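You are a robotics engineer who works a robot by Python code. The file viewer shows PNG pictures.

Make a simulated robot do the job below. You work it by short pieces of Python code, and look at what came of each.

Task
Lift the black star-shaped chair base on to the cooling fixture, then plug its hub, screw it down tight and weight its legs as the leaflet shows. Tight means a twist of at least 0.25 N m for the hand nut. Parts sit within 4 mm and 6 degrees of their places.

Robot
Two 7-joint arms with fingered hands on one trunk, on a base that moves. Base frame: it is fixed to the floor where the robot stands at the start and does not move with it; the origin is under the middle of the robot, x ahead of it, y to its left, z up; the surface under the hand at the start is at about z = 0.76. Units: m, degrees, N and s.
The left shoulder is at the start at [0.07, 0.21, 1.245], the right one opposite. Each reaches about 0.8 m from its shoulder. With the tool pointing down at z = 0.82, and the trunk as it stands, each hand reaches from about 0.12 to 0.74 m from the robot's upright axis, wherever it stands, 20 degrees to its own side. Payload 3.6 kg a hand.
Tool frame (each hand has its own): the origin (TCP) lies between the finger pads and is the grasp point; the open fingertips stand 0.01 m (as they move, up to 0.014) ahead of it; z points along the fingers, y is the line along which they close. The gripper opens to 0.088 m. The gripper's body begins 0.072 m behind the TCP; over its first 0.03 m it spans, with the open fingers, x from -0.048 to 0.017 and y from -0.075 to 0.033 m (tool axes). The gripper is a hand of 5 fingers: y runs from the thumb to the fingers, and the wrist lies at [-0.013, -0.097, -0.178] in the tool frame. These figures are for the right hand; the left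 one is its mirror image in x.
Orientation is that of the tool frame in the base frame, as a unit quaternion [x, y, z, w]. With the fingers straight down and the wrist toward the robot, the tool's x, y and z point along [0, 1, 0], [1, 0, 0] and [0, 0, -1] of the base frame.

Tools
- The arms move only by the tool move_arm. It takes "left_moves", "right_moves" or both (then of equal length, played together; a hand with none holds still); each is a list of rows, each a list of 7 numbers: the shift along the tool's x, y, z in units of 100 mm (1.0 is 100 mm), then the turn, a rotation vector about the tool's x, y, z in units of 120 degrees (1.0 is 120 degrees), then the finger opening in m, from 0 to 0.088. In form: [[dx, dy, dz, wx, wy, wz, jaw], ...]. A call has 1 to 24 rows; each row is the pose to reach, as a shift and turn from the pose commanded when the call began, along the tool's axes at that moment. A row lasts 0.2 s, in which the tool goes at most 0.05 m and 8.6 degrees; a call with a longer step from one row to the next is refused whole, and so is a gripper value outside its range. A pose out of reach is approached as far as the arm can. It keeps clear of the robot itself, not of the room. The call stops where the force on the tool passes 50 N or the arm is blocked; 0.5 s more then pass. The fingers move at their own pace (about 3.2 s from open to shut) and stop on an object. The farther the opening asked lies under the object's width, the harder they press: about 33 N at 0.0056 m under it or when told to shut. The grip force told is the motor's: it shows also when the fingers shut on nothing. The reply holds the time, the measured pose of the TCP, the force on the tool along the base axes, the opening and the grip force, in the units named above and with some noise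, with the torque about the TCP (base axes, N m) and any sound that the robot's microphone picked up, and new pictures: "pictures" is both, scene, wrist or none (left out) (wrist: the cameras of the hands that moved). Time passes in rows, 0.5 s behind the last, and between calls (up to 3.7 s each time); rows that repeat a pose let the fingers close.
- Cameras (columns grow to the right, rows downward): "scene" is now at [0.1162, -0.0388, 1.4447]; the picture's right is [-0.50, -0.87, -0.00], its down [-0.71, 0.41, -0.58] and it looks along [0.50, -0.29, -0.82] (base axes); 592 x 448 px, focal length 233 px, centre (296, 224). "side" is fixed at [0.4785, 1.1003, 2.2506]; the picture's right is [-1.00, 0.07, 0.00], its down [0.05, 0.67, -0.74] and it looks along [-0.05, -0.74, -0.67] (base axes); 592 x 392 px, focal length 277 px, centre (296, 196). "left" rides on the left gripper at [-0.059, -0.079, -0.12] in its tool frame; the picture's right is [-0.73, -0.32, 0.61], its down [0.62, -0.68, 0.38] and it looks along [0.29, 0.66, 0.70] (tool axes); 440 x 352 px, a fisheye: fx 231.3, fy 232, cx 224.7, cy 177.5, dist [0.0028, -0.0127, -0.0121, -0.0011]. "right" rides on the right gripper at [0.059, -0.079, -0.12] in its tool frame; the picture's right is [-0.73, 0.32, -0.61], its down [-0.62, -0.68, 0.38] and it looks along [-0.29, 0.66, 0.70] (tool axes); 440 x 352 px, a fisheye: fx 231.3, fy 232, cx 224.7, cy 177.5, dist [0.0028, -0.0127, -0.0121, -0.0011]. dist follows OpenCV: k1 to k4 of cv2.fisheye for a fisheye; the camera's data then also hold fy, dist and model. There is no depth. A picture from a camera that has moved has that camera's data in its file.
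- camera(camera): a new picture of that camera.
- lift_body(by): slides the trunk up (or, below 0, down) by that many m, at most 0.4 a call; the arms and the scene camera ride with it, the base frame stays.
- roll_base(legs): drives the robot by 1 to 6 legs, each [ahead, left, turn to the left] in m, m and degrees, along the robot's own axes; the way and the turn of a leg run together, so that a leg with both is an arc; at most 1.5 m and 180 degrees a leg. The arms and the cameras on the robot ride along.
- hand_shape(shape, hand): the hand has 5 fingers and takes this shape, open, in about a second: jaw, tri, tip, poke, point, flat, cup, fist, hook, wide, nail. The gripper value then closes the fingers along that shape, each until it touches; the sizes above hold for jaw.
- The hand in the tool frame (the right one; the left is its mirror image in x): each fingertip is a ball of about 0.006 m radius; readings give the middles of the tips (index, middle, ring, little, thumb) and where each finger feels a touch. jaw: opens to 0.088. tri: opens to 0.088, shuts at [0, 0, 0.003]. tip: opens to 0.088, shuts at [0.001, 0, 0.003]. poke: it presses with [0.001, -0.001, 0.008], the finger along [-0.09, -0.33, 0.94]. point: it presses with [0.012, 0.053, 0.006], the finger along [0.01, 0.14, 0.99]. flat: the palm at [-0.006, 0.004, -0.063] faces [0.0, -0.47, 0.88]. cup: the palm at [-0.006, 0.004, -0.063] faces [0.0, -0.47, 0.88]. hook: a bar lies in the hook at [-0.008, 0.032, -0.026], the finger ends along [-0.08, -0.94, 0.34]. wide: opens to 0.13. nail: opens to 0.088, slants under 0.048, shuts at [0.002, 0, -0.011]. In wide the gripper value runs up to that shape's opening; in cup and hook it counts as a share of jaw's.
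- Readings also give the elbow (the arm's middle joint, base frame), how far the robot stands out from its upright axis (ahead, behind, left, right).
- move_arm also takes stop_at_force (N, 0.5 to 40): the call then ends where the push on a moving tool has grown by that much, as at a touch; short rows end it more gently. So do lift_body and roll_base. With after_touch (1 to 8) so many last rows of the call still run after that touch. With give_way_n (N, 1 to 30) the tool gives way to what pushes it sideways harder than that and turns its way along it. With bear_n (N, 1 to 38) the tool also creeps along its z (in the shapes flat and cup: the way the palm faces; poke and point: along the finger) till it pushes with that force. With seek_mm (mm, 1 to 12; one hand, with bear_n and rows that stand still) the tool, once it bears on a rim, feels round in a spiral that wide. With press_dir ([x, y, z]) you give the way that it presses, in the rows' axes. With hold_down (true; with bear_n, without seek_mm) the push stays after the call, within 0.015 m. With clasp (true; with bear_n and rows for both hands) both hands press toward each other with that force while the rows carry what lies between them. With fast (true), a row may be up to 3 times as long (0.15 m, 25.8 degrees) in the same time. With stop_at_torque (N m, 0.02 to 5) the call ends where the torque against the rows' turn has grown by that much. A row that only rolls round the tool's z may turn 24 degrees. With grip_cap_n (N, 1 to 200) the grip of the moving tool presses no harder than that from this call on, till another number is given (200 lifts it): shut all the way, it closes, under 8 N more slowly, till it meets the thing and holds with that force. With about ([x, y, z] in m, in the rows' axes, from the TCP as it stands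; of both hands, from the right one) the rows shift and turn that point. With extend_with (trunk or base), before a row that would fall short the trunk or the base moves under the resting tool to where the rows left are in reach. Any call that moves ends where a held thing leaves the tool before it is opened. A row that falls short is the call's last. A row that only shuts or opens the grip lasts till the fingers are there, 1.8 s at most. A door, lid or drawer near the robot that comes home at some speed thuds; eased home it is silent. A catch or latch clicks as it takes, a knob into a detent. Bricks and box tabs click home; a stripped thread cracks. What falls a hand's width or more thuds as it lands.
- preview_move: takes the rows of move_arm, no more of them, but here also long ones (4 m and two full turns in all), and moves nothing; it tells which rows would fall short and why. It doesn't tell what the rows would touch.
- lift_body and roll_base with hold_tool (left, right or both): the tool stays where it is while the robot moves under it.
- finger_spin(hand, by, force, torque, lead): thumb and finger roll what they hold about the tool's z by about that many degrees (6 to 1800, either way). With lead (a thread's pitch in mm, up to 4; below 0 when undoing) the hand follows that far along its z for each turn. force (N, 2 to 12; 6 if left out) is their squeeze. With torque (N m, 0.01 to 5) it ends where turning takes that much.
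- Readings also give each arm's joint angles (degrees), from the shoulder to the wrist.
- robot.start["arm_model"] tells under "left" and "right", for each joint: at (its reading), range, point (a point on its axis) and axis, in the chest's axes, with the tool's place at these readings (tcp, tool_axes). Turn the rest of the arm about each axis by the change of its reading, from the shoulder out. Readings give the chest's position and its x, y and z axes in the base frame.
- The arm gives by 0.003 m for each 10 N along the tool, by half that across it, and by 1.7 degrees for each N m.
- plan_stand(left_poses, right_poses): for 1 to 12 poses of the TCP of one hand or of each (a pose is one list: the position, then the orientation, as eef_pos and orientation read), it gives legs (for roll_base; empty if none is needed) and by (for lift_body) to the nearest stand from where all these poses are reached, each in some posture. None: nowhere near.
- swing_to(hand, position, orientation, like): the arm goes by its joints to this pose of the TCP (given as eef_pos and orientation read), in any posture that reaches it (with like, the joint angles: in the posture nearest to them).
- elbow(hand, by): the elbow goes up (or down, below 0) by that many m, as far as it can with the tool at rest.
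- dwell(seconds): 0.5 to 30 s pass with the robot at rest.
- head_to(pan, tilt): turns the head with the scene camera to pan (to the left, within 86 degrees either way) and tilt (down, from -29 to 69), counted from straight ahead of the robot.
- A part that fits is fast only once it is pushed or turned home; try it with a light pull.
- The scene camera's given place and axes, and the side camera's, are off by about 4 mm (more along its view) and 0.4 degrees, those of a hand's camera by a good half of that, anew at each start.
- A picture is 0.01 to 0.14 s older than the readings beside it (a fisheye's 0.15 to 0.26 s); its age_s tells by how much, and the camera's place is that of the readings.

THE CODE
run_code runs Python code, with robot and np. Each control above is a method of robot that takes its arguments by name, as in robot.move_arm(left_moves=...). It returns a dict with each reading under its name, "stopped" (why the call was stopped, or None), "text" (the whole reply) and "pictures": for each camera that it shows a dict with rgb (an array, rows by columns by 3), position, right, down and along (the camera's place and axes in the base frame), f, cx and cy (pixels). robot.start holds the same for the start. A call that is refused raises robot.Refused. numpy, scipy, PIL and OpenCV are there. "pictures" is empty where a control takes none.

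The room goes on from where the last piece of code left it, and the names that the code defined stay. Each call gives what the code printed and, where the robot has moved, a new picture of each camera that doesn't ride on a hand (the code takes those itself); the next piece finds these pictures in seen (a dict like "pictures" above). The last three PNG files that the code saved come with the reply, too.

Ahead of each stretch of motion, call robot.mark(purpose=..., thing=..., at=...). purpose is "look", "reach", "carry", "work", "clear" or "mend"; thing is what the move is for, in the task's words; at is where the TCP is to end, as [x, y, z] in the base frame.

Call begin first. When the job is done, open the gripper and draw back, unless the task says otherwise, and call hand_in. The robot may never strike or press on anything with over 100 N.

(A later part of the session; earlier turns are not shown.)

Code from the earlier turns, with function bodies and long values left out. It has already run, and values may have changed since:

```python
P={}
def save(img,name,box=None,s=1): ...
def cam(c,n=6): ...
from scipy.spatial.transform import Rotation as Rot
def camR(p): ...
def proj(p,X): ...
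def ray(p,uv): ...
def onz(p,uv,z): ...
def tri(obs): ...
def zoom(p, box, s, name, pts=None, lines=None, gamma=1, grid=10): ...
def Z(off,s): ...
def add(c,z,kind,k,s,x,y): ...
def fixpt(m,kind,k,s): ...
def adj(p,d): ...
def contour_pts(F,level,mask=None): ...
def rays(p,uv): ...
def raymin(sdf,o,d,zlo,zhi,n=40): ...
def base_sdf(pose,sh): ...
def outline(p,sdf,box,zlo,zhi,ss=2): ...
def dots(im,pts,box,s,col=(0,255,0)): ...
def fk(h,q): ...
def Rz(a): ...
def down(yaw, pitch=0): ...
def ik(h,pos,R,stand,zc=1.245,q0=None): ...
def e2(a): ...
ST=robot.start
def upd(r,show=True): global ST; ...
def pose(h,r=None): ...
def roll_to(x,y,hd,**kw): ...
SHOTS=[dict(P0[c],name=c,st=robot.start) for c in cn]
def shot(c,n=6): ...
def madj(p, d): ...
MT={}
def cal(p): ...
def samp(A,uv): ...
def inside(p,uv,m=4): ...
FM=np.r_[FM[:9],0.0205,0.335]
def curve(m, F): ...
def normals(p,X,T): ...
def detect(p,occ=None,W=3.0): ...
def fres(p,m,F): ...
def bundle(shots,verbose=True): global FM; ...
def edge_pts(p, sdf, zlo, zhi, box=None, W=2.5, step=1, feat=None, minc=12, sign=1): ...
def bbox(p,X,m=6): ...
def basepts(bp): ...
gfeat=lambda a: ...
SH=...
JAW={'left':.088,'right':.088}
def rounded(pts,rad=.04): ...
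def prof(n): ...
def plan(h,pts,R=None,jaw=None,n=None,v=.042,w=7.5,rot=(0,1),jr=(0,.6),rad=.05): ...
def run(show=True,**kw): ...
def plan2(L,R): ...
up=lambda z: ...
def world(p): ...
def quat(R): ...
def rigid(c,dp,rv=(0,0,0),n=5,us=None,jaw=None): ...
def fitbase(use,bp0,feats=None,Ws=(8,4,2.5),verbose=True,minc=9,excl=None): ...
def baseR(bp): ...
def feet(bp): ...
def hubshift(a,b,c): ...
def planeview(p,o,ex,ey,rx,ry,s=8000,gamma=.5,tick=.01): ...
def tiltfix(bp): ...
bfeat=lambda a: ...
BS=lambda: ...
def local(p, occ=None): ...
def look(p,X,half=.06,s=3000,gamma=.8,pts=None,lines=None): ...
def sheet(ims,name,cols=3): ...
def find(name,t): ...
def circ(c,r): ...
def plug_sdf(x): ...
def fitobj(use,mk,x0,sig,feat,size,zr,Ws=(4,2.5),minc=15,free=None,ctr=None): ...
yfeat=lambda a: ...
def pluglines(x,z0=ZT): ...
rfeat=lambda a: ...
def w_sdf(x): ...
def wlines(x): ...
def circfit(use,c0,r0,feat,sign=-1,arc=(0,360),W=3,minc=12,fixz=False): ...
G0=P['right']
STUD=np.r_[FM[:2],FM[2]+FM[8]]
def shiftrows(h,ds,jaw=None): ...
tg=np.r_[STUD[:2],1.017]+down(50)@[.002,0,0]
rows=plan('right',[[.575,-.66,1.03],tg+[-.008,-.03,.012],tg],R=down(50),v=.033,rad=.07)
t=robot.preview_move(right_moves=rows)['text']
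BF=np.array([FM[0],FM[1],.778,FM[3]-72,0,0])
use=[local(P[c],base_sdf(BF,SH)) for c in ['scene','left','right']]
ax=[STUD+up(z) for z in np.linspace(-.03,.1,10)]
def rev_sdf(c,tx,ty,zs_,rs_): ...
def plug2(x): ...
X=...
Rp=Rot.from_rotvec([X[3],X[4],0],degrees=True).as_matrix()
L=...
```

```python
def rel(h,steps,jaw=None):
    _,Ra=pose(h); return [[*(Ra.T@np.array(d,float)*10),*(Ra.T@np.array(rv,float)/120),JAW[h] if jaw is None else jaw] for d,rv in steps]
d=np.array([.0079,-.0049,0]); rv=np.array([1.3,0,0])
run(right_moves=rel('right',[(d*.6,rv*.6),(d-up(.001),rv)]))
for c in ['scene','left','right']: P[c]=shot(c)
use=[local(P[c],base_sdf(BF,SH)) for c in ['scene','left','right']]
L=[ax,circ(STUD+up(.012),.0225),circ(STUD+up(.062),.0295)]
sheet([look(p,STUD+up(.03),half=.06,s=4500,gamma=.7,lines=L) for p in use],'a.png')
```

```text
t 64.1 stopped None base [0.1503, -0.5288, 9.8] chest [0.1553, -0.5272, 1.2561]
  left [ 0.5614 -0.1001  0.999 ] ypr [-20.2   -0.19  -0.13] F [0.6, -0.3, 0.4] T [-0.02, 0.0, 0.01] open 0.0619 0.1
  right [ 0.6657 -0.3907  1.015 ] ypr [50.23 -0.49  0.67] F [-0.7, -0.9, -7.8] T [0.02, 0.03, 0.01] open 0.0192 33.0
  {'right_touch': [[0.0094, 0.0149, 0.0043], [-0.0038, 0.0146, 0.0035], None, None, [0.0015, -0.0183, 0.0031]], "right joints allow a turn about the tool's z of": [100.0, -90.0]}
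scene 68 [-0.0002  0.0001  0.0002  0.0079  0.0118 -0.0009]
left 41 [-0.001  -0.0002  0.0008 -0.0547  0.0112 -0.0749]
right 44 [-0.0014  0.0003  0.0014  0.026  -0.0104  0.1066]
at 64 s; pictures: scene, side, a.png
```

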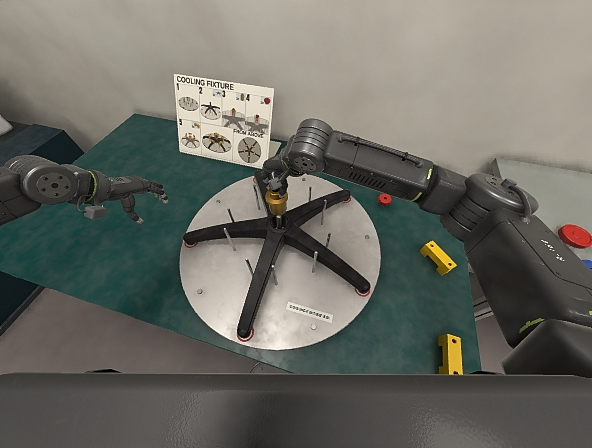

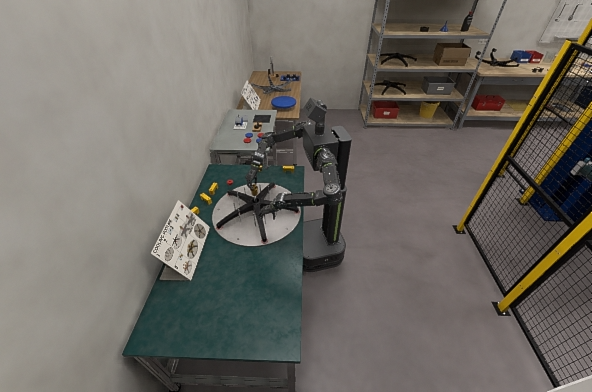

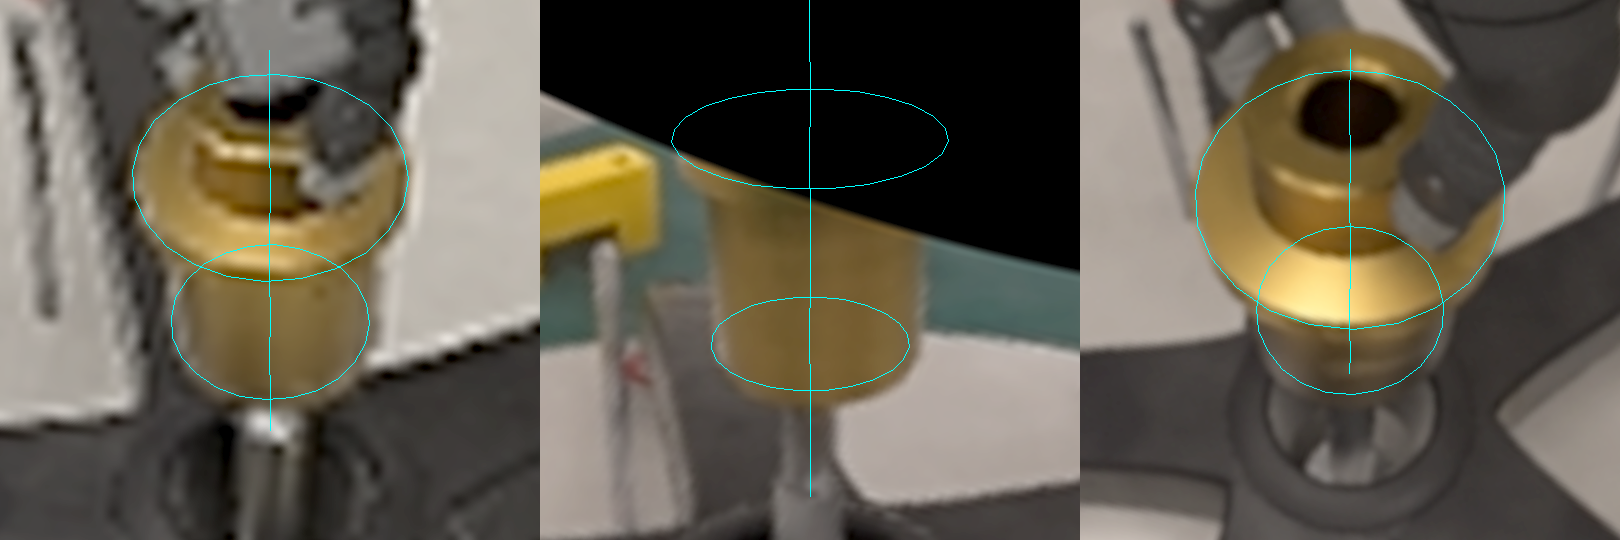

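```python
d=np.array([.0007,.0008,0])
run(right_moves=shiftrows('right',[d-up(z) for z in [.003,.01,.02,.035,.05,.065,.08,.095,.11,.122]]),stop_at_force=11)
for c in ['scene','left','right']: P[c]=shot(c)
use=[local(P[c],base_sdf(BF,SH)) for c in ['scene','left','right']]
sheet([look(p,STUD-up(.03),half=.06,s=4500,gamma=.7) for p in use],'a.png')
```

```text
t 69.8 stopped stopped in row 10 (right hand): the force on the tool changed by as much as was asked; the commanded pose now lies on the row's line, as far along as the tool got base [0.1502, -0.5288, 9.8] chest [0.1539, -0.5261, 1.2569]
  left [ 0.5607 -0.0995  0.9989] ypr [-20.2   -0.19  -0.13] F [-0.6, -0.7, 0.2] T [-0.01, 0.03, 0.01] open 0.0619 0.1
  right [ 0.6647 -0.3862  0.9031] ypr [50.37 -0.67  0.85] F [-2.7, 2.0, -4.8] T [0.02, 0.02, -0.07] open 0.0216 32.6
  {'right_touch': [[0.0009, 0.0158, 0.0029], [-0.0068, 0.0143, 0.0029], None, None, [-0.003, -0.0192, 0.0023]], "right joints allow a turn about the tool's z of": [40.0, -90.0], 'stopped in row 10 (right hand)': "the force on the tool changed by as much as was asked; the commanded pose now lies on the row's line, as far along as the tool got"}
scene 59 [-0.0002  0.0001 -0.0002  0.0041  0.0033 -0.007 ]
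left 37 [-0.0009 -0.0009  0.0001 -0.0486  0.0804 -0.1082]
right 38 [ 0.0006  0.0002 -0.0002 -0.0098  0.0005  0.0299]
at 70 s; pictures: scene, side, a.png
```

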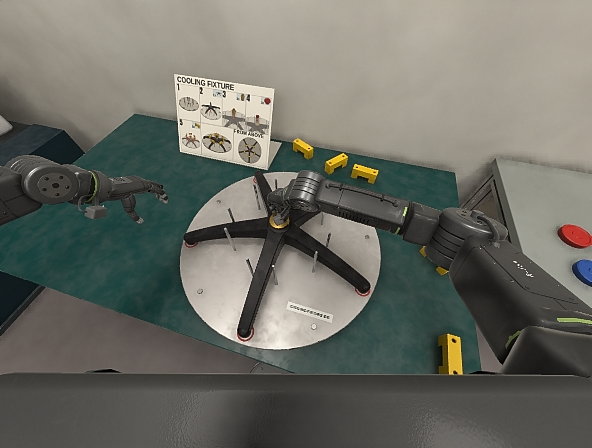

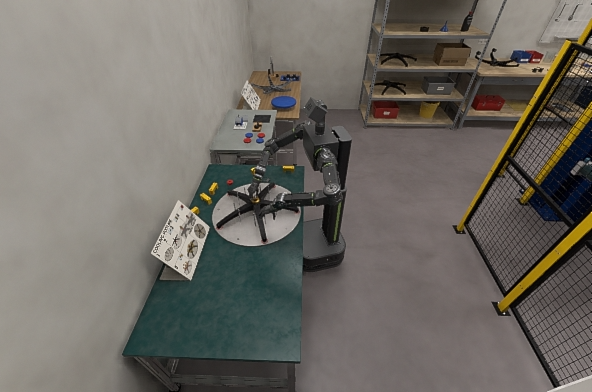

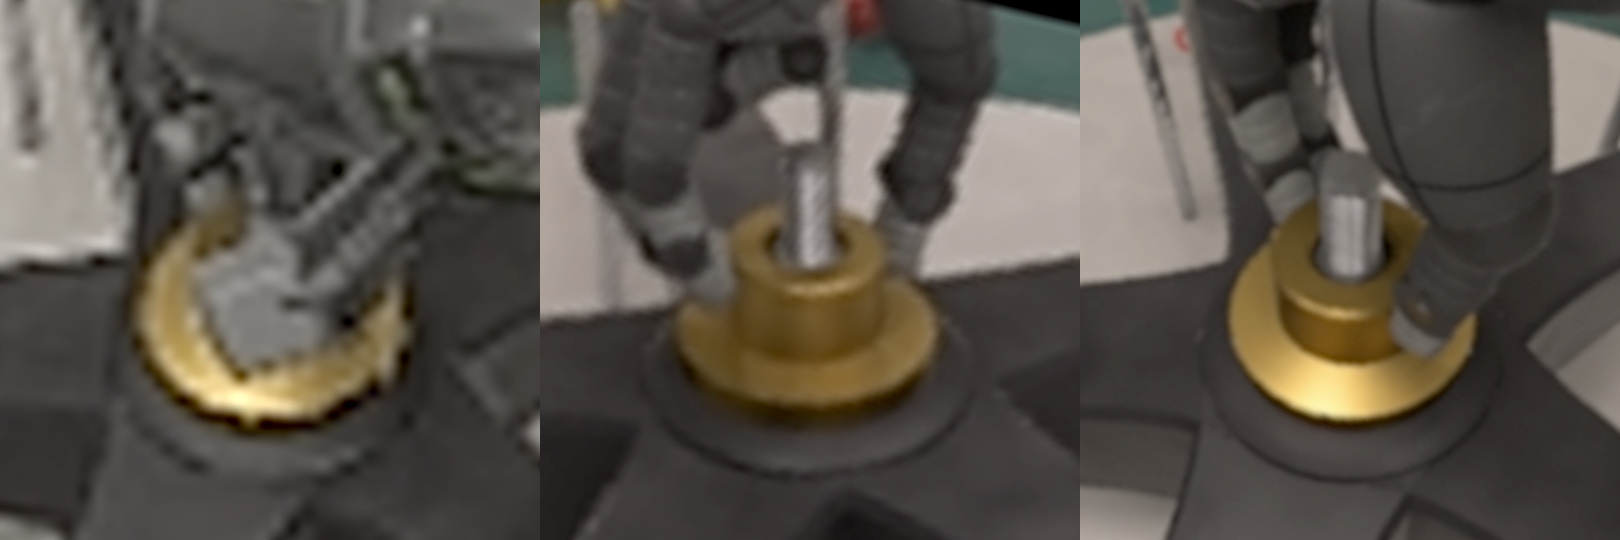

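```python
P['side']=shot('side'); ims=[]
for p in [SHOTS[1],SHOTS[31],P['side']]:
    a,b,c=p['st']['robot x, y, heading']; T=lambda v: Rz(c)@v+[a,b,0]; zc=p['st']['chest position'][2]
    L=[[T([x,y,z]) for x,y in [(-.07,.12),(-.07,-.12),(-.2,-.12),(-.2,.12),(-.07,.12)]] for z in (.25,.76)]
    L+=[[T([x,y,z]) for x,y in [(.16,.14),(.16,-.14),(-.04,-.14),(-.04,.14),(.16,.14)]] for z in (zc-.2,zc+.06)]
    ims.append(zoom(cal(p),(280,90,410,350),4.2,None,lines=L,gamma=.6,grid=50))
sheet(ims,'a.png')
sheet([zoom(cal(P['side']),(100,150,260,392),4.5,None,gamma=.7,grid=50),zoom(cal(P['right']),(240,250,350,352),7,None,gamma=.7,grid=50)],'b.png')
def PQ(p,R): return [*map(float,p),*quat(R)]
print(robot.plan_stand(left_poses=[PQ([1.13,-.386,.8],down(-36))])['text'])
print(robot.plan_stand(right_poses=[PQ([1.061,-.541,.8],down(45)),PQ([1.018,-.658,.8],down(-14)),PQ([.896,-.736,.78],down(0))])['text'])
```

```text
legs: None
by: None
legs: None
by: None
at 70 s; pictures: scene, side, a.png, b.png
```

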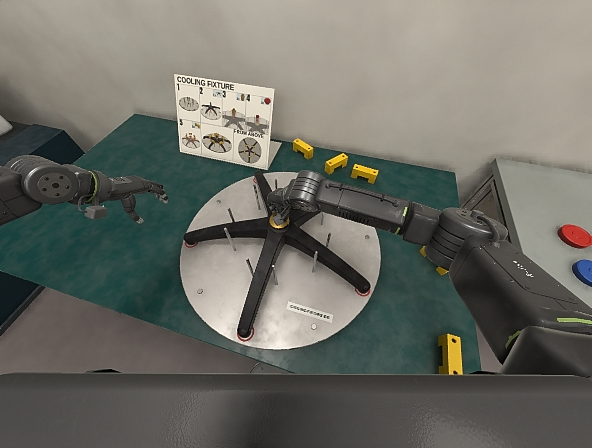

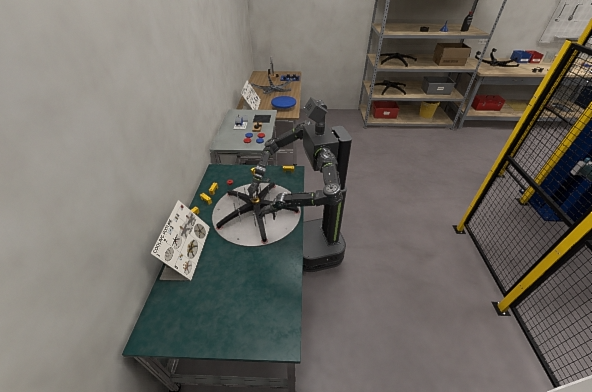

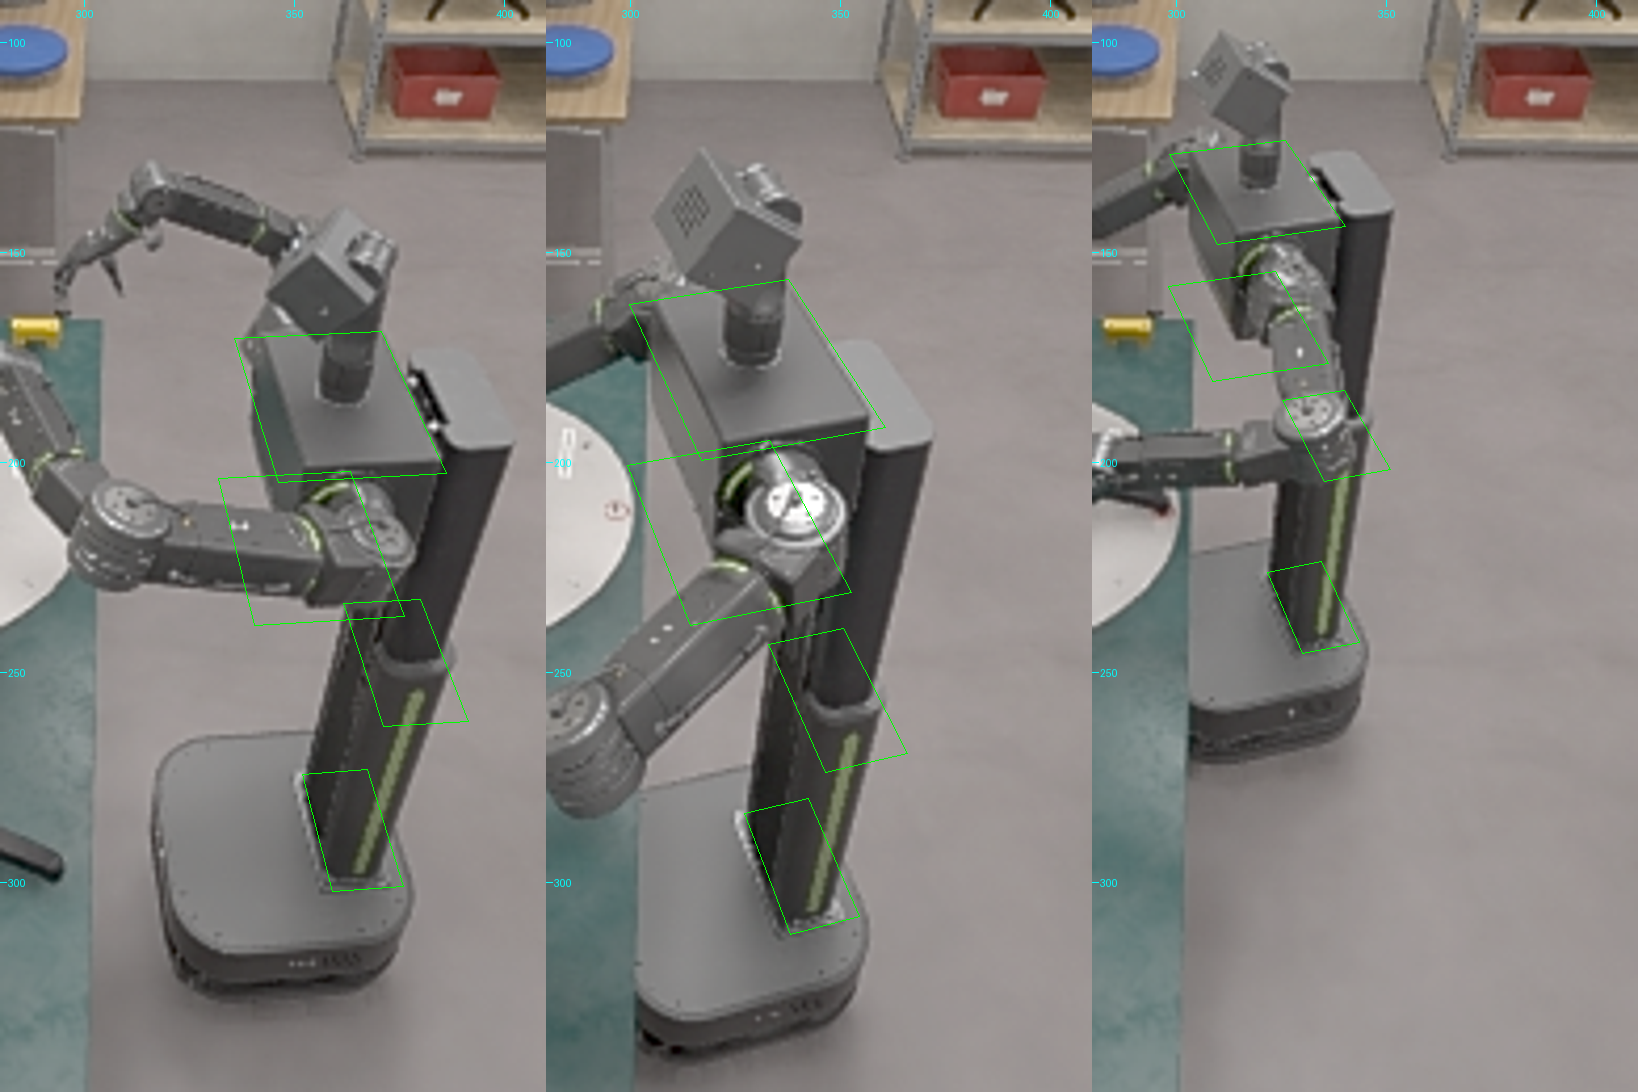

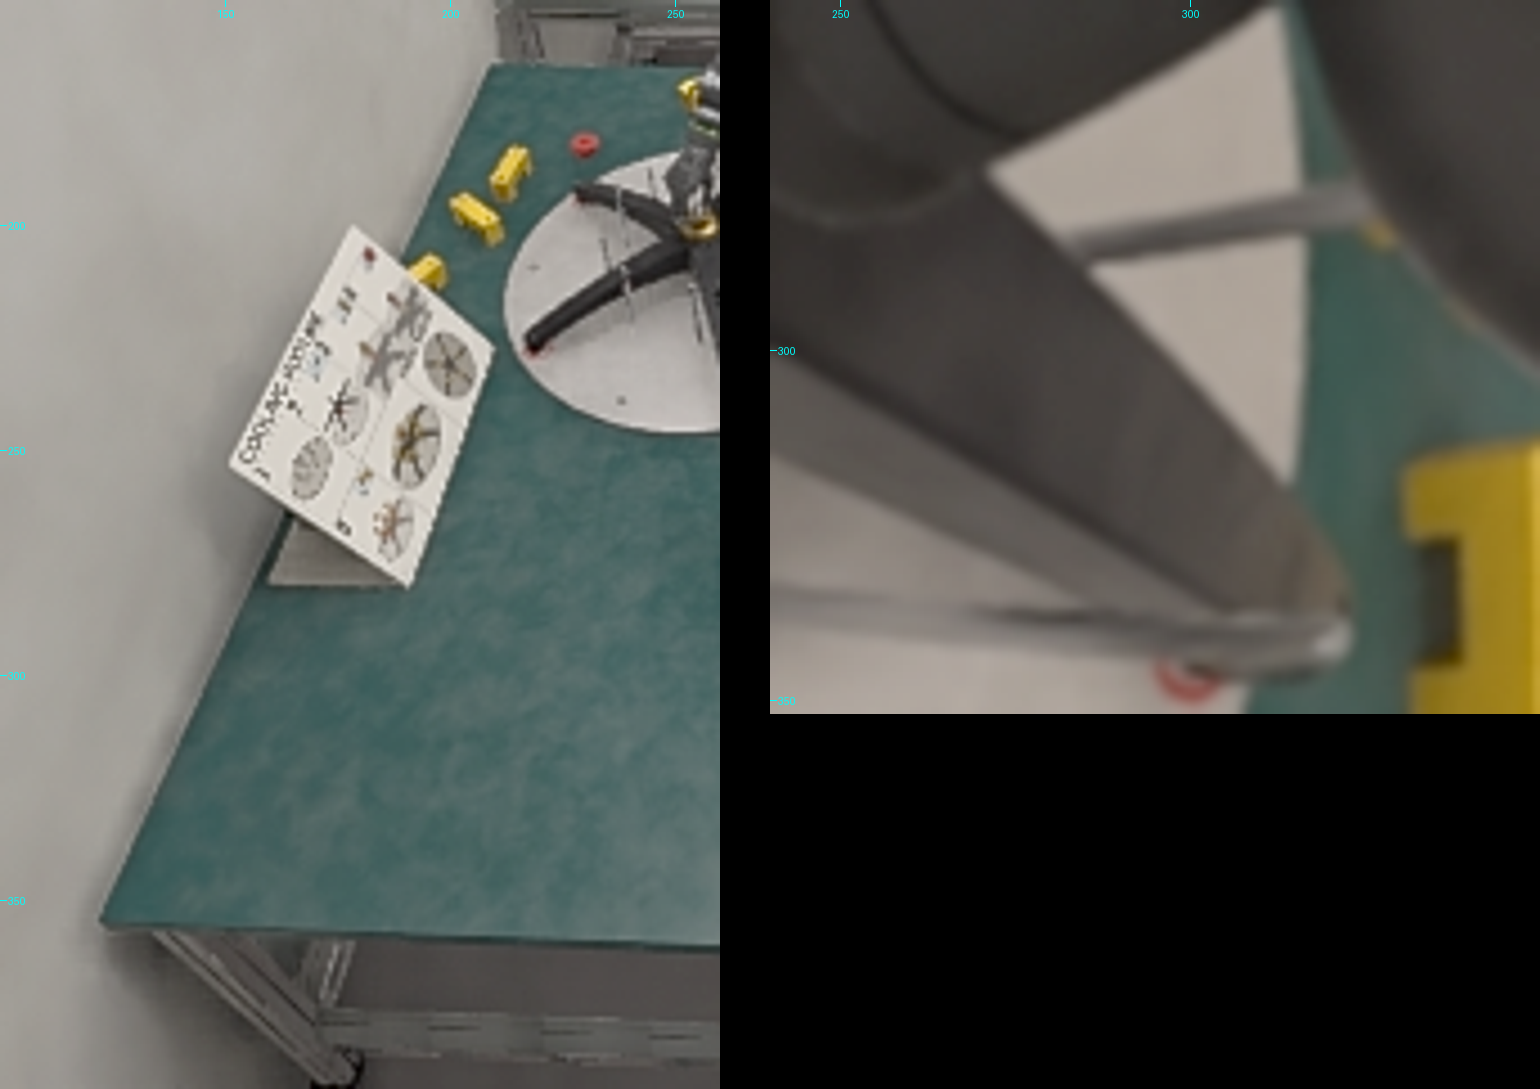

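```python
def slot(k): a=FM[3]-72*k; return FM[:3]*[1,1,0]+FM[5]*e2(a),a
q0=[50,40,-70,100,40,-50,40]
for stand,zc in [((.15,-.529,9.8),1.255),((.15,-.529,9.8),1.16),((.2,-.48,0),1.255),((.18,-.42,-10),1.255)]:
    print(stand,zc)
    for n,p,y in [('nut',[.896,-.736,.785],0),('stud',[.66,-.388,.96],40),('W5',[.397,-.873,.8],82),('W5up',[.43,-.8,.95],78),('D',slot(3)[0]+up(.95),65.6),('W4',[.677,-.888,.8],-52.6),('W4up',[.65,-.8,.95],-45),('E',slot(4)[0]+up(.95),-6.4),('Edn',slot(4)[0]+up(.88),-6.4)]:
        print('   ',n,*ik('right',p,down(y),stand,zc,q0))
```

```text
(0.15, -0.529, 9.8) 1.255
    nut [ 57.  15. -46.  11.  47. -27.   5.] 19.0 [ 0.52 -0.74  1.11]
    stud [  81.   19. -101.   95.   48.  -55.   62.] 0.0 [ 0.56 -0.74  1.21]
    W5 [ -1.  95. -71. 108.  -9.  22.  35.] 0.0 [ 0.31 -1.02  1.25]
    W5up [ 48. 112. -91. 137. 116. -29. -74.] 0.0 [ 0.24 -1.02  1.31]
    D [ 66.  49. -86. 118.  58. -49.  18.] 0.0 [ 0.49 -0.9   1.17]
    W4 [ 35.  62. -70.  91.  24. -69. 110.] 0.0 [ 0.4  -0.96  1.13]
    W4up [  99.   66. -126.  121.   43.  -81.  122.] 0.0 [ 0.44 -0.97  1.26]
    E [ 108.  -17. -126.  106.   70.  -74.  145.] 0.0 [ 0.51 -0.57  1.33]
    Edn [  92.  -16. -130.   99.   58.  -78.  145.] 0.0 [ 0.52 -0.57  1.25]
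(0.15, -0.529, 9.8) 1.16
    nut [ 62.  29. -65.  40.  52. -42.  25.] 0.0 [ 0.52 -0.81  1.04]
    stud [  97.   19. -103.   99.   63.  -57.   62.] 0.0 [ 0.56 -0.75  1.19]
    W5 [  60.  113. -112.  122.  129.  -36. -105.] 0.0 [ 0.21 -1.03  1.2 ]
    W5up [ 65. 123. -83. 143. 122. -50. -65.] 0.0 [ 0.17 -1.01  1.22]
    D [ 86.  51. -93. 123.  73. -52.  21.] 0.0 [ 0.5  -0.9   1.15]
    W4 [ 67.  73. -97. 105.  37. -74. 112.] 0.0 [ 0.41 -0.98  1.11]
    W4up [ 132.   64. -146.  126.   59.  -81.  118.] 0.0 [ 0.42 -0.96  1.24]
    E [ 127.  -14. -120.  111.   85.  -69.  138.] 0.0 [ 0.47 -0.58  1.32]
    Edn [ 113.  -16. -125.  108.   74.  -73.  144.] 0.0 [ 0.5  -0.57  1.26]
(0.2, -0.48, 0) 1.255
    nut [ 57.  10. -50.  11.  53. -27.  -2.] 8.5 [ 0.54 -0.72  1.11]
    stud [  82.   15. -103.  104.   45.  -56.   65.] 0.0 [ 0.57 -0.74  1.21]
    W5 [  24.   93.  -89.  103.  150.  -31. -132.] 0.0 [ 0.27 -1.    1.24]
    W5up [ 49. 110. -89. 134. 120. -37. -83.] 0.0 [ 0.21 -0.99  1.31]
    D [ 66.  47. -89. 123.  59. -49.  15.] 0.0 [ 0.48 -0.89  1.16]
    W4 [ 41.  60. -77.  92.  23. -66. 106.] 0.0 [ 0.39 -0.94  1.13]
    W4up [  96.   65. -123.  123.   40.  -79.  117.] 0.0 [ 0.42 -0.96  1.26]
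    E [ 109.  -22. -124.  115.   66.  -76.  150.] 0.0 [ 0.53 -0.55  1.33]
    Edn [  92.  -22. -130.  108.   54.  -81.  150.] 0.0 [ 0.54 -0.55  1.25]
(0.18, -0.42, -10) 1.255
    nut [ 61.   5. -68.  11.  70. -25.  -7.] 61.8 [ 0.48 -0.69  1.12]
    stud [ 78.  13. -98.  97.  51. -53.  47.] 0.0 [ 0.5  -0.73  1.19]
    W5 [   6.   79.  -49.   88.  125.  -54. -115.] 0.0 [ 0.19 -0.93  1.18]
    W5up [ 29.  95. -58. 118. 123. -51. -86.] 0.0 [ 0.17 -0.94  1.27]
    D [ 68.  42. -88. 112.  74. -48.  -6.] 0.0 [ 0.41 -0.86  1.16]
    W4 [ 39.  44. -60.  72.  21. -61.  82.] 0.0 [ 0.34 -0.86  1.08]
    W4up [  91.   56. -115.  108.   43.  -71.  104.] 0.0 [ 0.36 -0.91  1.25]
    E [ 107.  -18. -124.  118.   58.  -75.  143.] 0.0 [ 0.5  -0.57  1.32]
    Edn [  90.  -16. -130.  111.   46.  -80.  141.] 0.0 [ 0.51 -0.58  1.24]
at 70 s; pictures: none, as the robot has not moved
```

```python
pr,_=pose('right')
robot.mark(purpose='clear',thing='hub plug',at=(pr+up(.07)).tolist())
run(right_moves=[[0,0,0,0,0,0,.056]])
NG=np.array([.895,-.735,.785])
robot.mark(purpose='reach',thing='hand nut',at=NG.tolist())
rows=plan('right',[pr+up(.085),NG+[-.04,.06,.17],NG+up(.13)],R=down(8),rot=(.2,1),rad=.04)
t=robot.preview_move(right_moves=rows)['text']; print(len(rows),t); assert 'fall short' not in t
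run(right_moves=rows)
upd(robot.lift_body(by=-.075,hold_tool='left'))
upd(robot.hand_shape(shape='tip',hand='right')); JAW['right']=.088; print(ST['right_fingertips'],ST['right_joint angles'])
for c in ['scene','left','right']: P[c]=shot(c)
use=[local(P[c],base_sdf(BF,SH)) for c in ['scene','left','right']]
sheet([look(p,STUD-up(.03),half=.06,s=4500,gamma=.7) for p in use[:2]]+[look(use[2],NG-up(.005),half=.04,s=6750,lines=[circ([.895,-.735,.788],.023)])],'a.png')
zoom(use[2],(0,0,440,352),2,'b.png',grid=50,gamma=.8)
```

```text
t 71.8 stopped None base [0.1503, -0.5288, 9.8] chest [0.1534, -0.5277, 1.2549]
  left [ 0.5608 -0.1     0.9992] ypr [-20.2   -0.19  -0.13] F [-0.1, 0.3, 0.5] T [0.02, 0.05, 0.0] open 0.0619 0.0
  right [ 0.6644 -0.3864  0.9034] ypr [50.23 -0.75  0.64] F [0.7, 0.3, -0.1] T [-0.01, 0.0, 0.01] open 0.0557 0.0
  {'left_mean force': [-0.17, 0.06, -0.03], 'right_mean force': [-0.5, 0.31, -1.25], "right joints allow a turn about the tool's z of": [40.0, -90.0]}
14 every row is in reach
right fingertips at the last pose, as now bent (base frame): [[0.929, -0.725, 0.911], [0.931, -0.74, 0.91], [0.893, -0.759, 0.96], [0.894, -0.768, 0.966], [0.862, -0.743, 0.911]]
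t 75.9 stopped None base [0.1503, -0.5288, 9.8] chest [0.1549, -0.5284, 1.2557]
  left [ 0.5609 -0.1005  0.9994] ypr [-20.2   -0.19  -0.13] F [0.4, -0.3, -0.5] T [-0.03, 0.01, -0.01] open 0.0619 0.1
  right [ 0.8967 -0.7367  0.9142] ypr [ 8.03 -0.16 -0.01] F [0.0, 0.1, 0.1] T [-0.01, 0.02, 0.01] open 0.0557 0.1
  {"right joints allow a turn about the tool's z of": [60.0, -20.0]}
t 77.6 stopped None base [0.1503, -0.5288, 9.8] chest [0.1536, -0.5286, 1.1815]
  left [ 0.5622 -0.101   0.9996] ypr [-20.2   -0.19  -0.13] F [0.0, 0.2, 0.5] T [-0.01, 0.01, 0.0] open 0.0619 0.1
  right [ 0.8964 -0.7362  0.8392] ypr [ 7.95 -0.16 -0.01] F [0.6, 0.6, 0.2] T [0.0, -0.03, 0.03] open 0.0557 0.2
t 78.5 stopped None base [0.1503, -0.5288, 9.8] chest [0.1534, -0.5286, 1.1816]
  left [ 0.5622 -0.101   0.9991] ypr [-20.2   -0.19  -0.13] F [1.2, 1.2, 0.8] T [0.02, -0.01, -0.02] open 0.0619 0.0
  right [ 0.8962 -0.7362  0.8387] ypr [ 8.03 -0.16 -0.01] F [0.2, -0.3, 0.4] T [-0.01, 0.02, -0.01] open 0.0771 0.0
[[0.0, 0.0498, 0.0026], [-0.0075, -0.0025, -0.0369], [-0.0213, -0.0061, -0.0467], [-0.0306, -0.0072, -0.0519], [-0.0002, -0.0491, 0.0005]] [64.1, 35.6, -68.5, 48.6, 59.8, -44.4, 17.7]
scene 80 [-0.0002 -0.      0.0003  0.      0.0046 -0.0005]
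left 48 [-0.0009  0.0007  0.0008  0.0785  0.0049  0.0068]
right 8 [-0.0013  0.0005 -0.0007 -0.0093  0.0782  0.073 ]
at 79 s; pictures: scene, side, a.png, b.png
```

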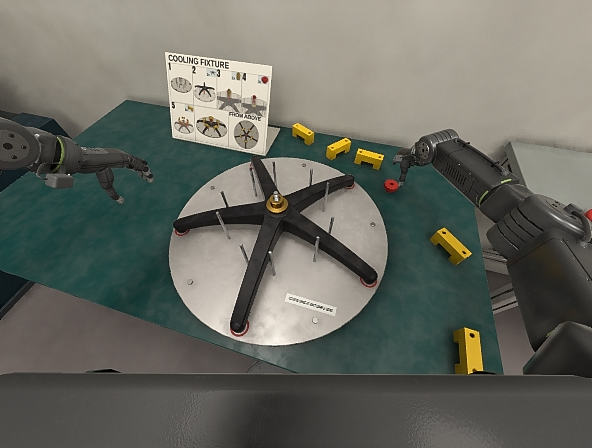

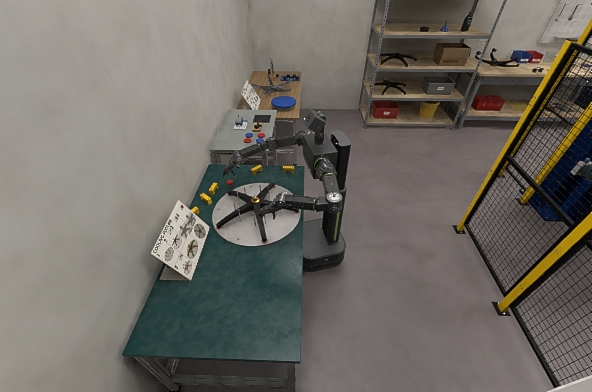

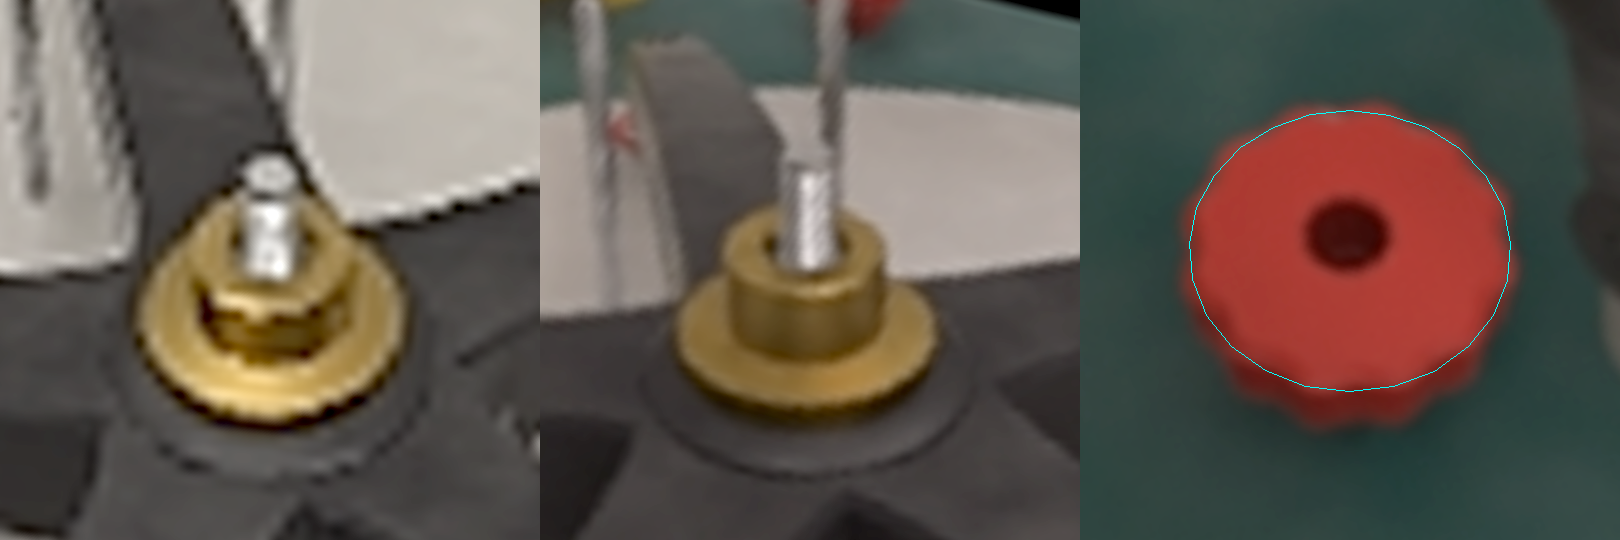

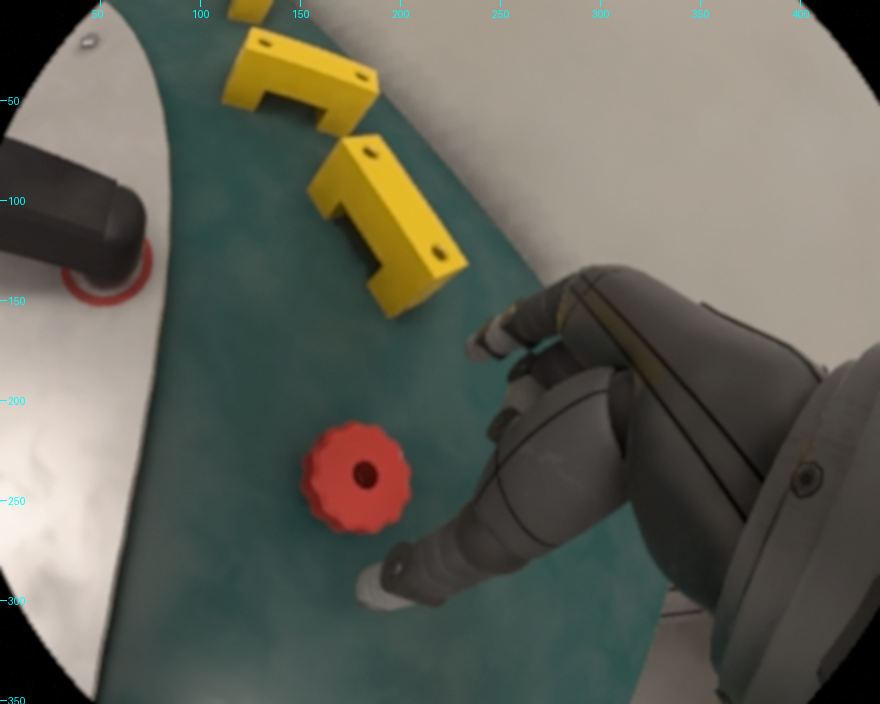

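```python
def blob(p,X,rad,feat=lambda a:a[...,0]):
    u=proj(p,X)[0]; px=p['f']/np.linalg.norm(X-p['position'])
    for it in range(3):
        g=np.arange(-rad*px,rad*px+.01,.2); U=np.stack(np.meshgrid(g,g),-1); m=np.linalg.norm(U,axis=-1)<rad*px
        v=samp(feat(p['rgb'].astype(float)),u+U); lv=(np.percentile(v[m],75)+v[m].min())/2; w=np.maximum(lv-v,0)*m; w=np.minimum(w,w.max()*.4)
        u=u+(U*w[...,None]).sum((0,1))/w.sum()
    return u
vs=[use[2],use[0],cal(SHOTS[36]),cal(SHOTS[4])]
NT,e=tri([(p,blob(p,np.array([.895,-.735,.79]),.011)) for p in vs]); print(NT,e)
q=madj(P['right'],MT['right']); NTh=onz(q,blob(use[2],NT,.011),NT[2]); print(NTh)
assert np.linalg.norm(NTh-[.895,-.735,.79])<.005
NG=NTh-up(.0045)
run(right_moves=plan('right',[NG],R=down(8),jaw=.066,v=.018))
run(right_moves=[[0,0,0,0,0,0,0.]]*2,grip_cap_n=9)
P['right']=shot('right'); G0=P['right']; NG0=pose('right')
zoom(cal(P['right']),(120,120,340,330),4.5,'a.png',grid=50,gamma=.8,lines=[circ(NTh,.006),circ(NTh,.024)])
```

```text
[ 0.8958 -0.7348  0.7895] [array([ 0.1, -0.2]), array([-0.1,  0.1]), array([ 0.3, -0.2]), array([-0.3, -0. ])]
[ 0.8975 -0.7356  0.7895]
t 82.6 stopped None base [0.1503, -0.5288, 9.8] chest [0.1531, -0.5286, 1.1816]
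  left [ 0.5617 -0.1005  0.9995] ypr [-20.2   -0.19  -0.13] F [0.0, 0.3, 0.0] T [0.01, -0.01, 0.01] open 0.0619 0.0
  right [ 0.8975 -0.7339  0.7836] ypr [ 8.03 -0.01  0.16] F [0.1, 0.0, -0.3] T [0.03, 0.03, -0.02] open 0.0679 0.1
  {"right joints allow a turn about the tool's z of": [40.0, 0.0]}
t 84.8 stopped None base [0.1503, -0.5288, 9.8] chest [0.1535, -0.5285, 1.1816]
  left [ 0.5621 -0.0988  0.9993] ypr [-20.2   -0.19  -0.13] F [0.7, 0.6, -0.1] T [0.04, -0.02, -0.03] open 0.0619 0.1
  right [ 0.8978 -0.7338  0.7833] ypr [ 8.03 -0.01  0.16] F [0.5, -0.5, -0.3] T [0.01, -0.02, 0.01] open 0.0409 8.9
  {'left_mean force': [-0.03, -0.01, 0.23], 'right_mean force': [-0.03, 0.24, 0.06], 'right_touch': [[0.0015, 0.0217, 0.0031], None, None, None, [0.0004, -0.0244, 0.0021]], "right joints allow a turn about the tool's z of": [40.0, 0.0]}
at 85 s; pictures: scene, side, a.png
```

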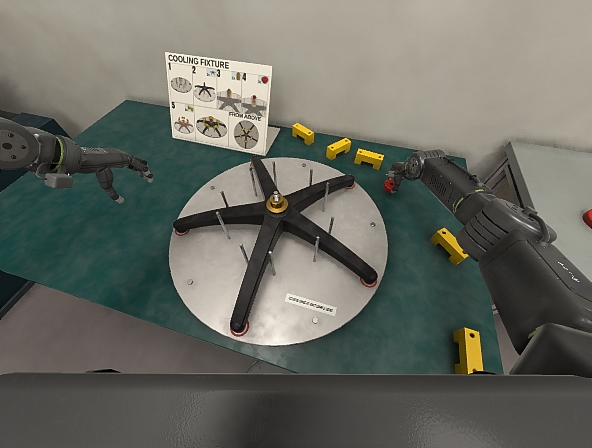

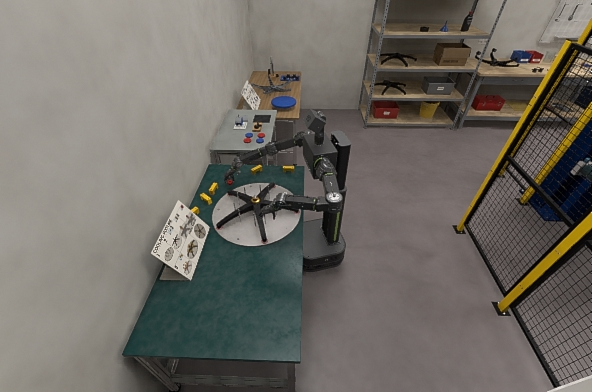

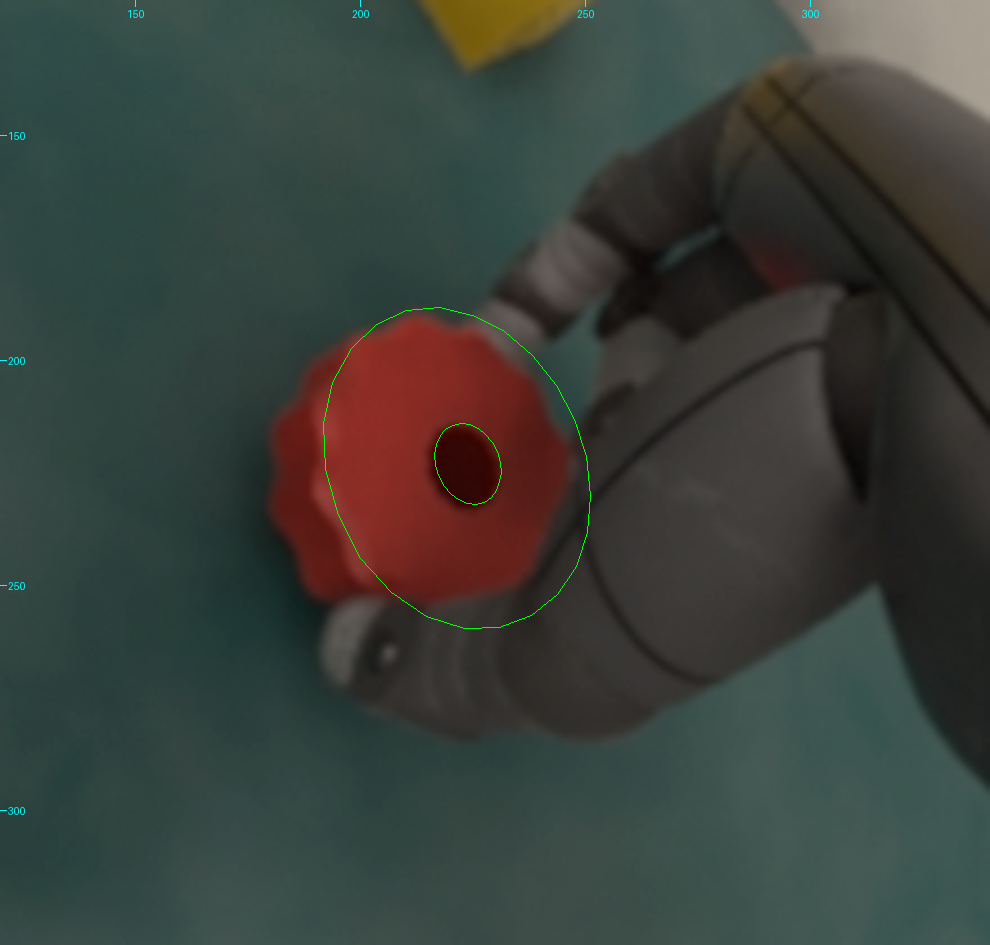

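```python
robot.mark(purpose='carry',thing='hand nut',at=[float(STUD[0]),float(STUD[1]),.95])
pr,_=pose('right'); tg=np.r_[STUD[:2],.961]+[.0022,0,0]
rows=plan('right',[pr+up(.12),pr*[1,1,0]+[-.06,.1,.985],tg+[.01,-.015,.02],tg],R=down(40),rot=(.2,.9),v=.04,rad=.07)
t=robot.preview_move(right_moves=rows)['text']; print(len(rows),t); assert 'fall short' not in t
run(right_moves=rows+rows[-1:])
for c in ['scene','left','right']: P[c]=shot(c)
use=[local(P[c],base_sdf(BF,SH)) for c in ['scene','left','right']]
zb_=ST['right_eef_pos'][2]-.0193; c=np.r_[STUD[:2],zb_]
L=[ax,circ(c,.014),circ(c+up(.0225),.024),circ(c+up(.0255),.006),circ(STUD,.006)]
sheet([look(p,STUD+up(.01),half=.045,s=6000,gamma=.7,lines=L) for p in use],'a.png')
```

```text
16 every row is in reach
right fingertips at the last pose, as now bent (base frame): [[0.682, -0.373, 0.96], [0.666, -0.398, 1.009], [0.673, -0.41, 1.015], [0.678, -0.418, 1.019], [0.642, -0.409, 0.961]]
t 89.4 stopped None base [0.1503, -0.5288, 9.8] chest [0.1541, -0.5262, 1.1818]
  left [ 0.562  -0.0985  0.9992] ypr [-20.2   -0.19  -0.13] F [-0.5, 0.3, -0.1] T [0.0, 0.01, 0.03] open 0.0619 0.0
  right [ 0.6634 -0.3895  0.9619] ypr [39.95  0.05  0.1 ] F [-0.9, 0.0, -1.4] T [0.04, 0.01, -0.02] open 0.0407 8.8
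  {'right_touch': [[0.0014, 0.0215, 0.0031], None, None, None, [0.0003, -0.0255, 0.0017]], "right joints allow a turn about the tool's z of": [90.0, -100.0]}
scene 70 [-0.0002 -0.      0.      0.0037 -0.0078  0.0079]
left 41 [-0.001  -0.0005  0.0006 -0.0423  0.0435 -0.0569]
right 45 [-0.0003  0.0012 -0.0009 -0.0427 -0.0008 -0.0474]
at 89 s; pictures: scene, side, a.png
```

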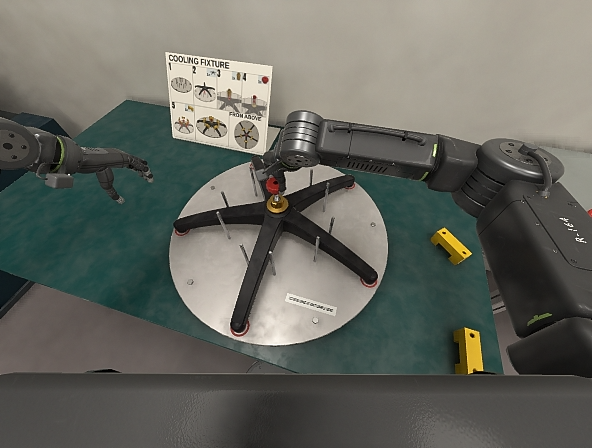

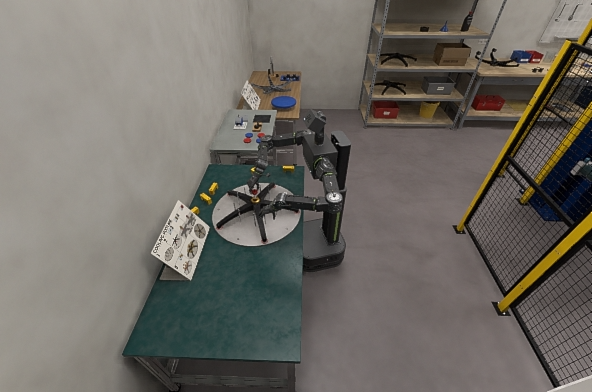

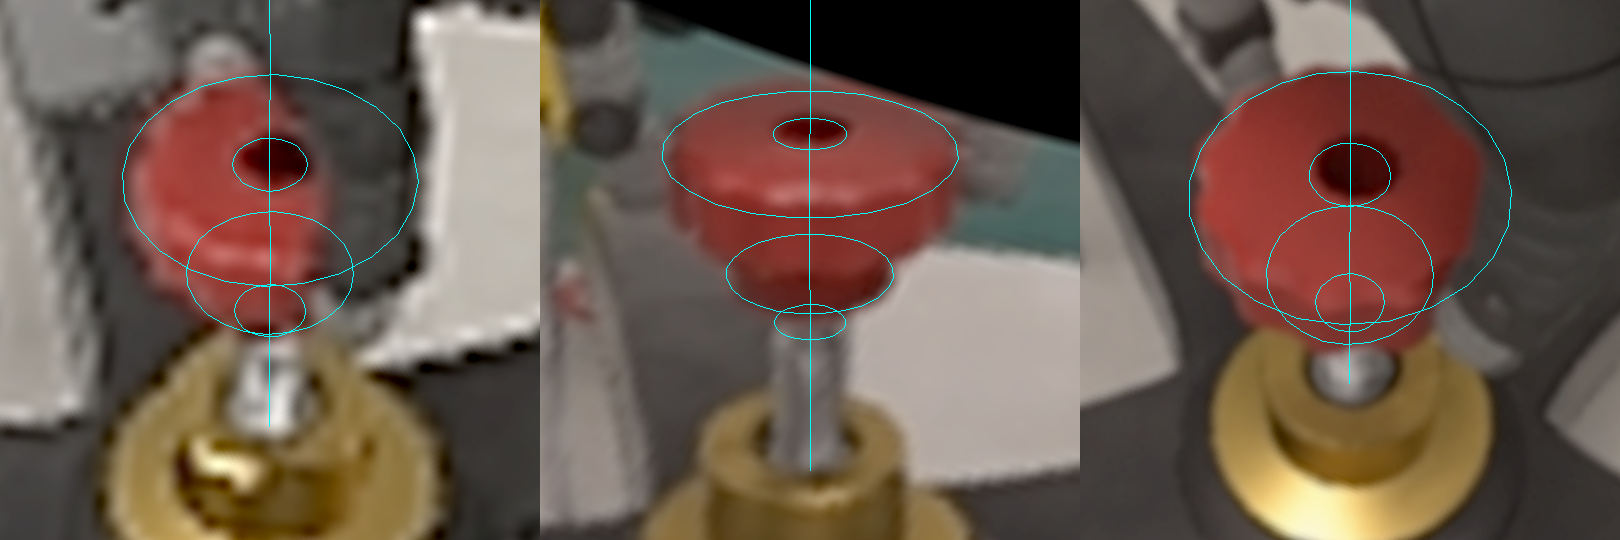

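```python
d=np.array([0,.0006,0])
run(right_moves=shiftrows('right',[d-up(z) for z in [.004,.007,.009,.011,.013,.015,.017,.019,.022,.025,.028,.031]]),stop_at_force=3.5)
def nutview(name='a.png'):
    global use
    for c in ['scene','left','right']: P[c]=shot(c)
    use=[local(P[c],base_sdf(BF,SH)) for c in ['scene','left','right']]
    p=use[1]; d=STUD-p['position']; ex=np.cross(d,[0,0,1]); ex/=np.linalg.norm(ex)
    sheet([look(use[0],STUD,half=.045,s=6000,gamma=.7),planeview(p,STUD,ex,np.array([0,0,-1.]),(-.045,.045),(-.045,.045),s=6000,gamma=.7),look(use[2],STUD,half=.045,s=6000,gamma=.7,lines=[ax])],name)
nutview()
```

```text
t 92.4 stopped stopped in row 12 (right hand): the force on the tool changed by as much as was asked; the commanded pose now lies on the row's line, as far along as the tool got base [0.1503, -0.5288, 9.8] chest [0.1528, -0.5265, 1.1803]
  left [ 0.562  -0.0979  0.9993] ypr [-20.2   -0.19  -0.13] F [0.3, -0.1, 0.3] T [0.0, 0.04, 0.0] open 0.0619 0.1
  right [ 0.6649 -0.3891  0.9382] ypr [39.95  0.15  0.06] F [0.0, 4.1, -1.7] T [0.0, -0.02, 0.0] open 0.0407 9.0
  {'right_touch': [[0.0008, 0.0224, 0.0027], None, None, None, [0.0015, -0.0241, 0.0025]], "right joints allow a turn about the tool's z of": [90.0, -100.0], 'stopped in row 12 (right hand)': "the force on the tool changed by as much as was asked; the commanded pose now lies on the row's line, as far along as the tool got"}
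scene 62 [-0.0001  0.0001  0.      0.0041 -0.0027 -0.006 ]
left 41 [-0.0004 -0.0013  0.0003 -0.0395 -0.0465 -0.0495]
right 40 [ 0.001   0.0005 -0.0002 -0.0114  0.0058  0.0044]
at 92 s; pictures: scene, side, a.png
```

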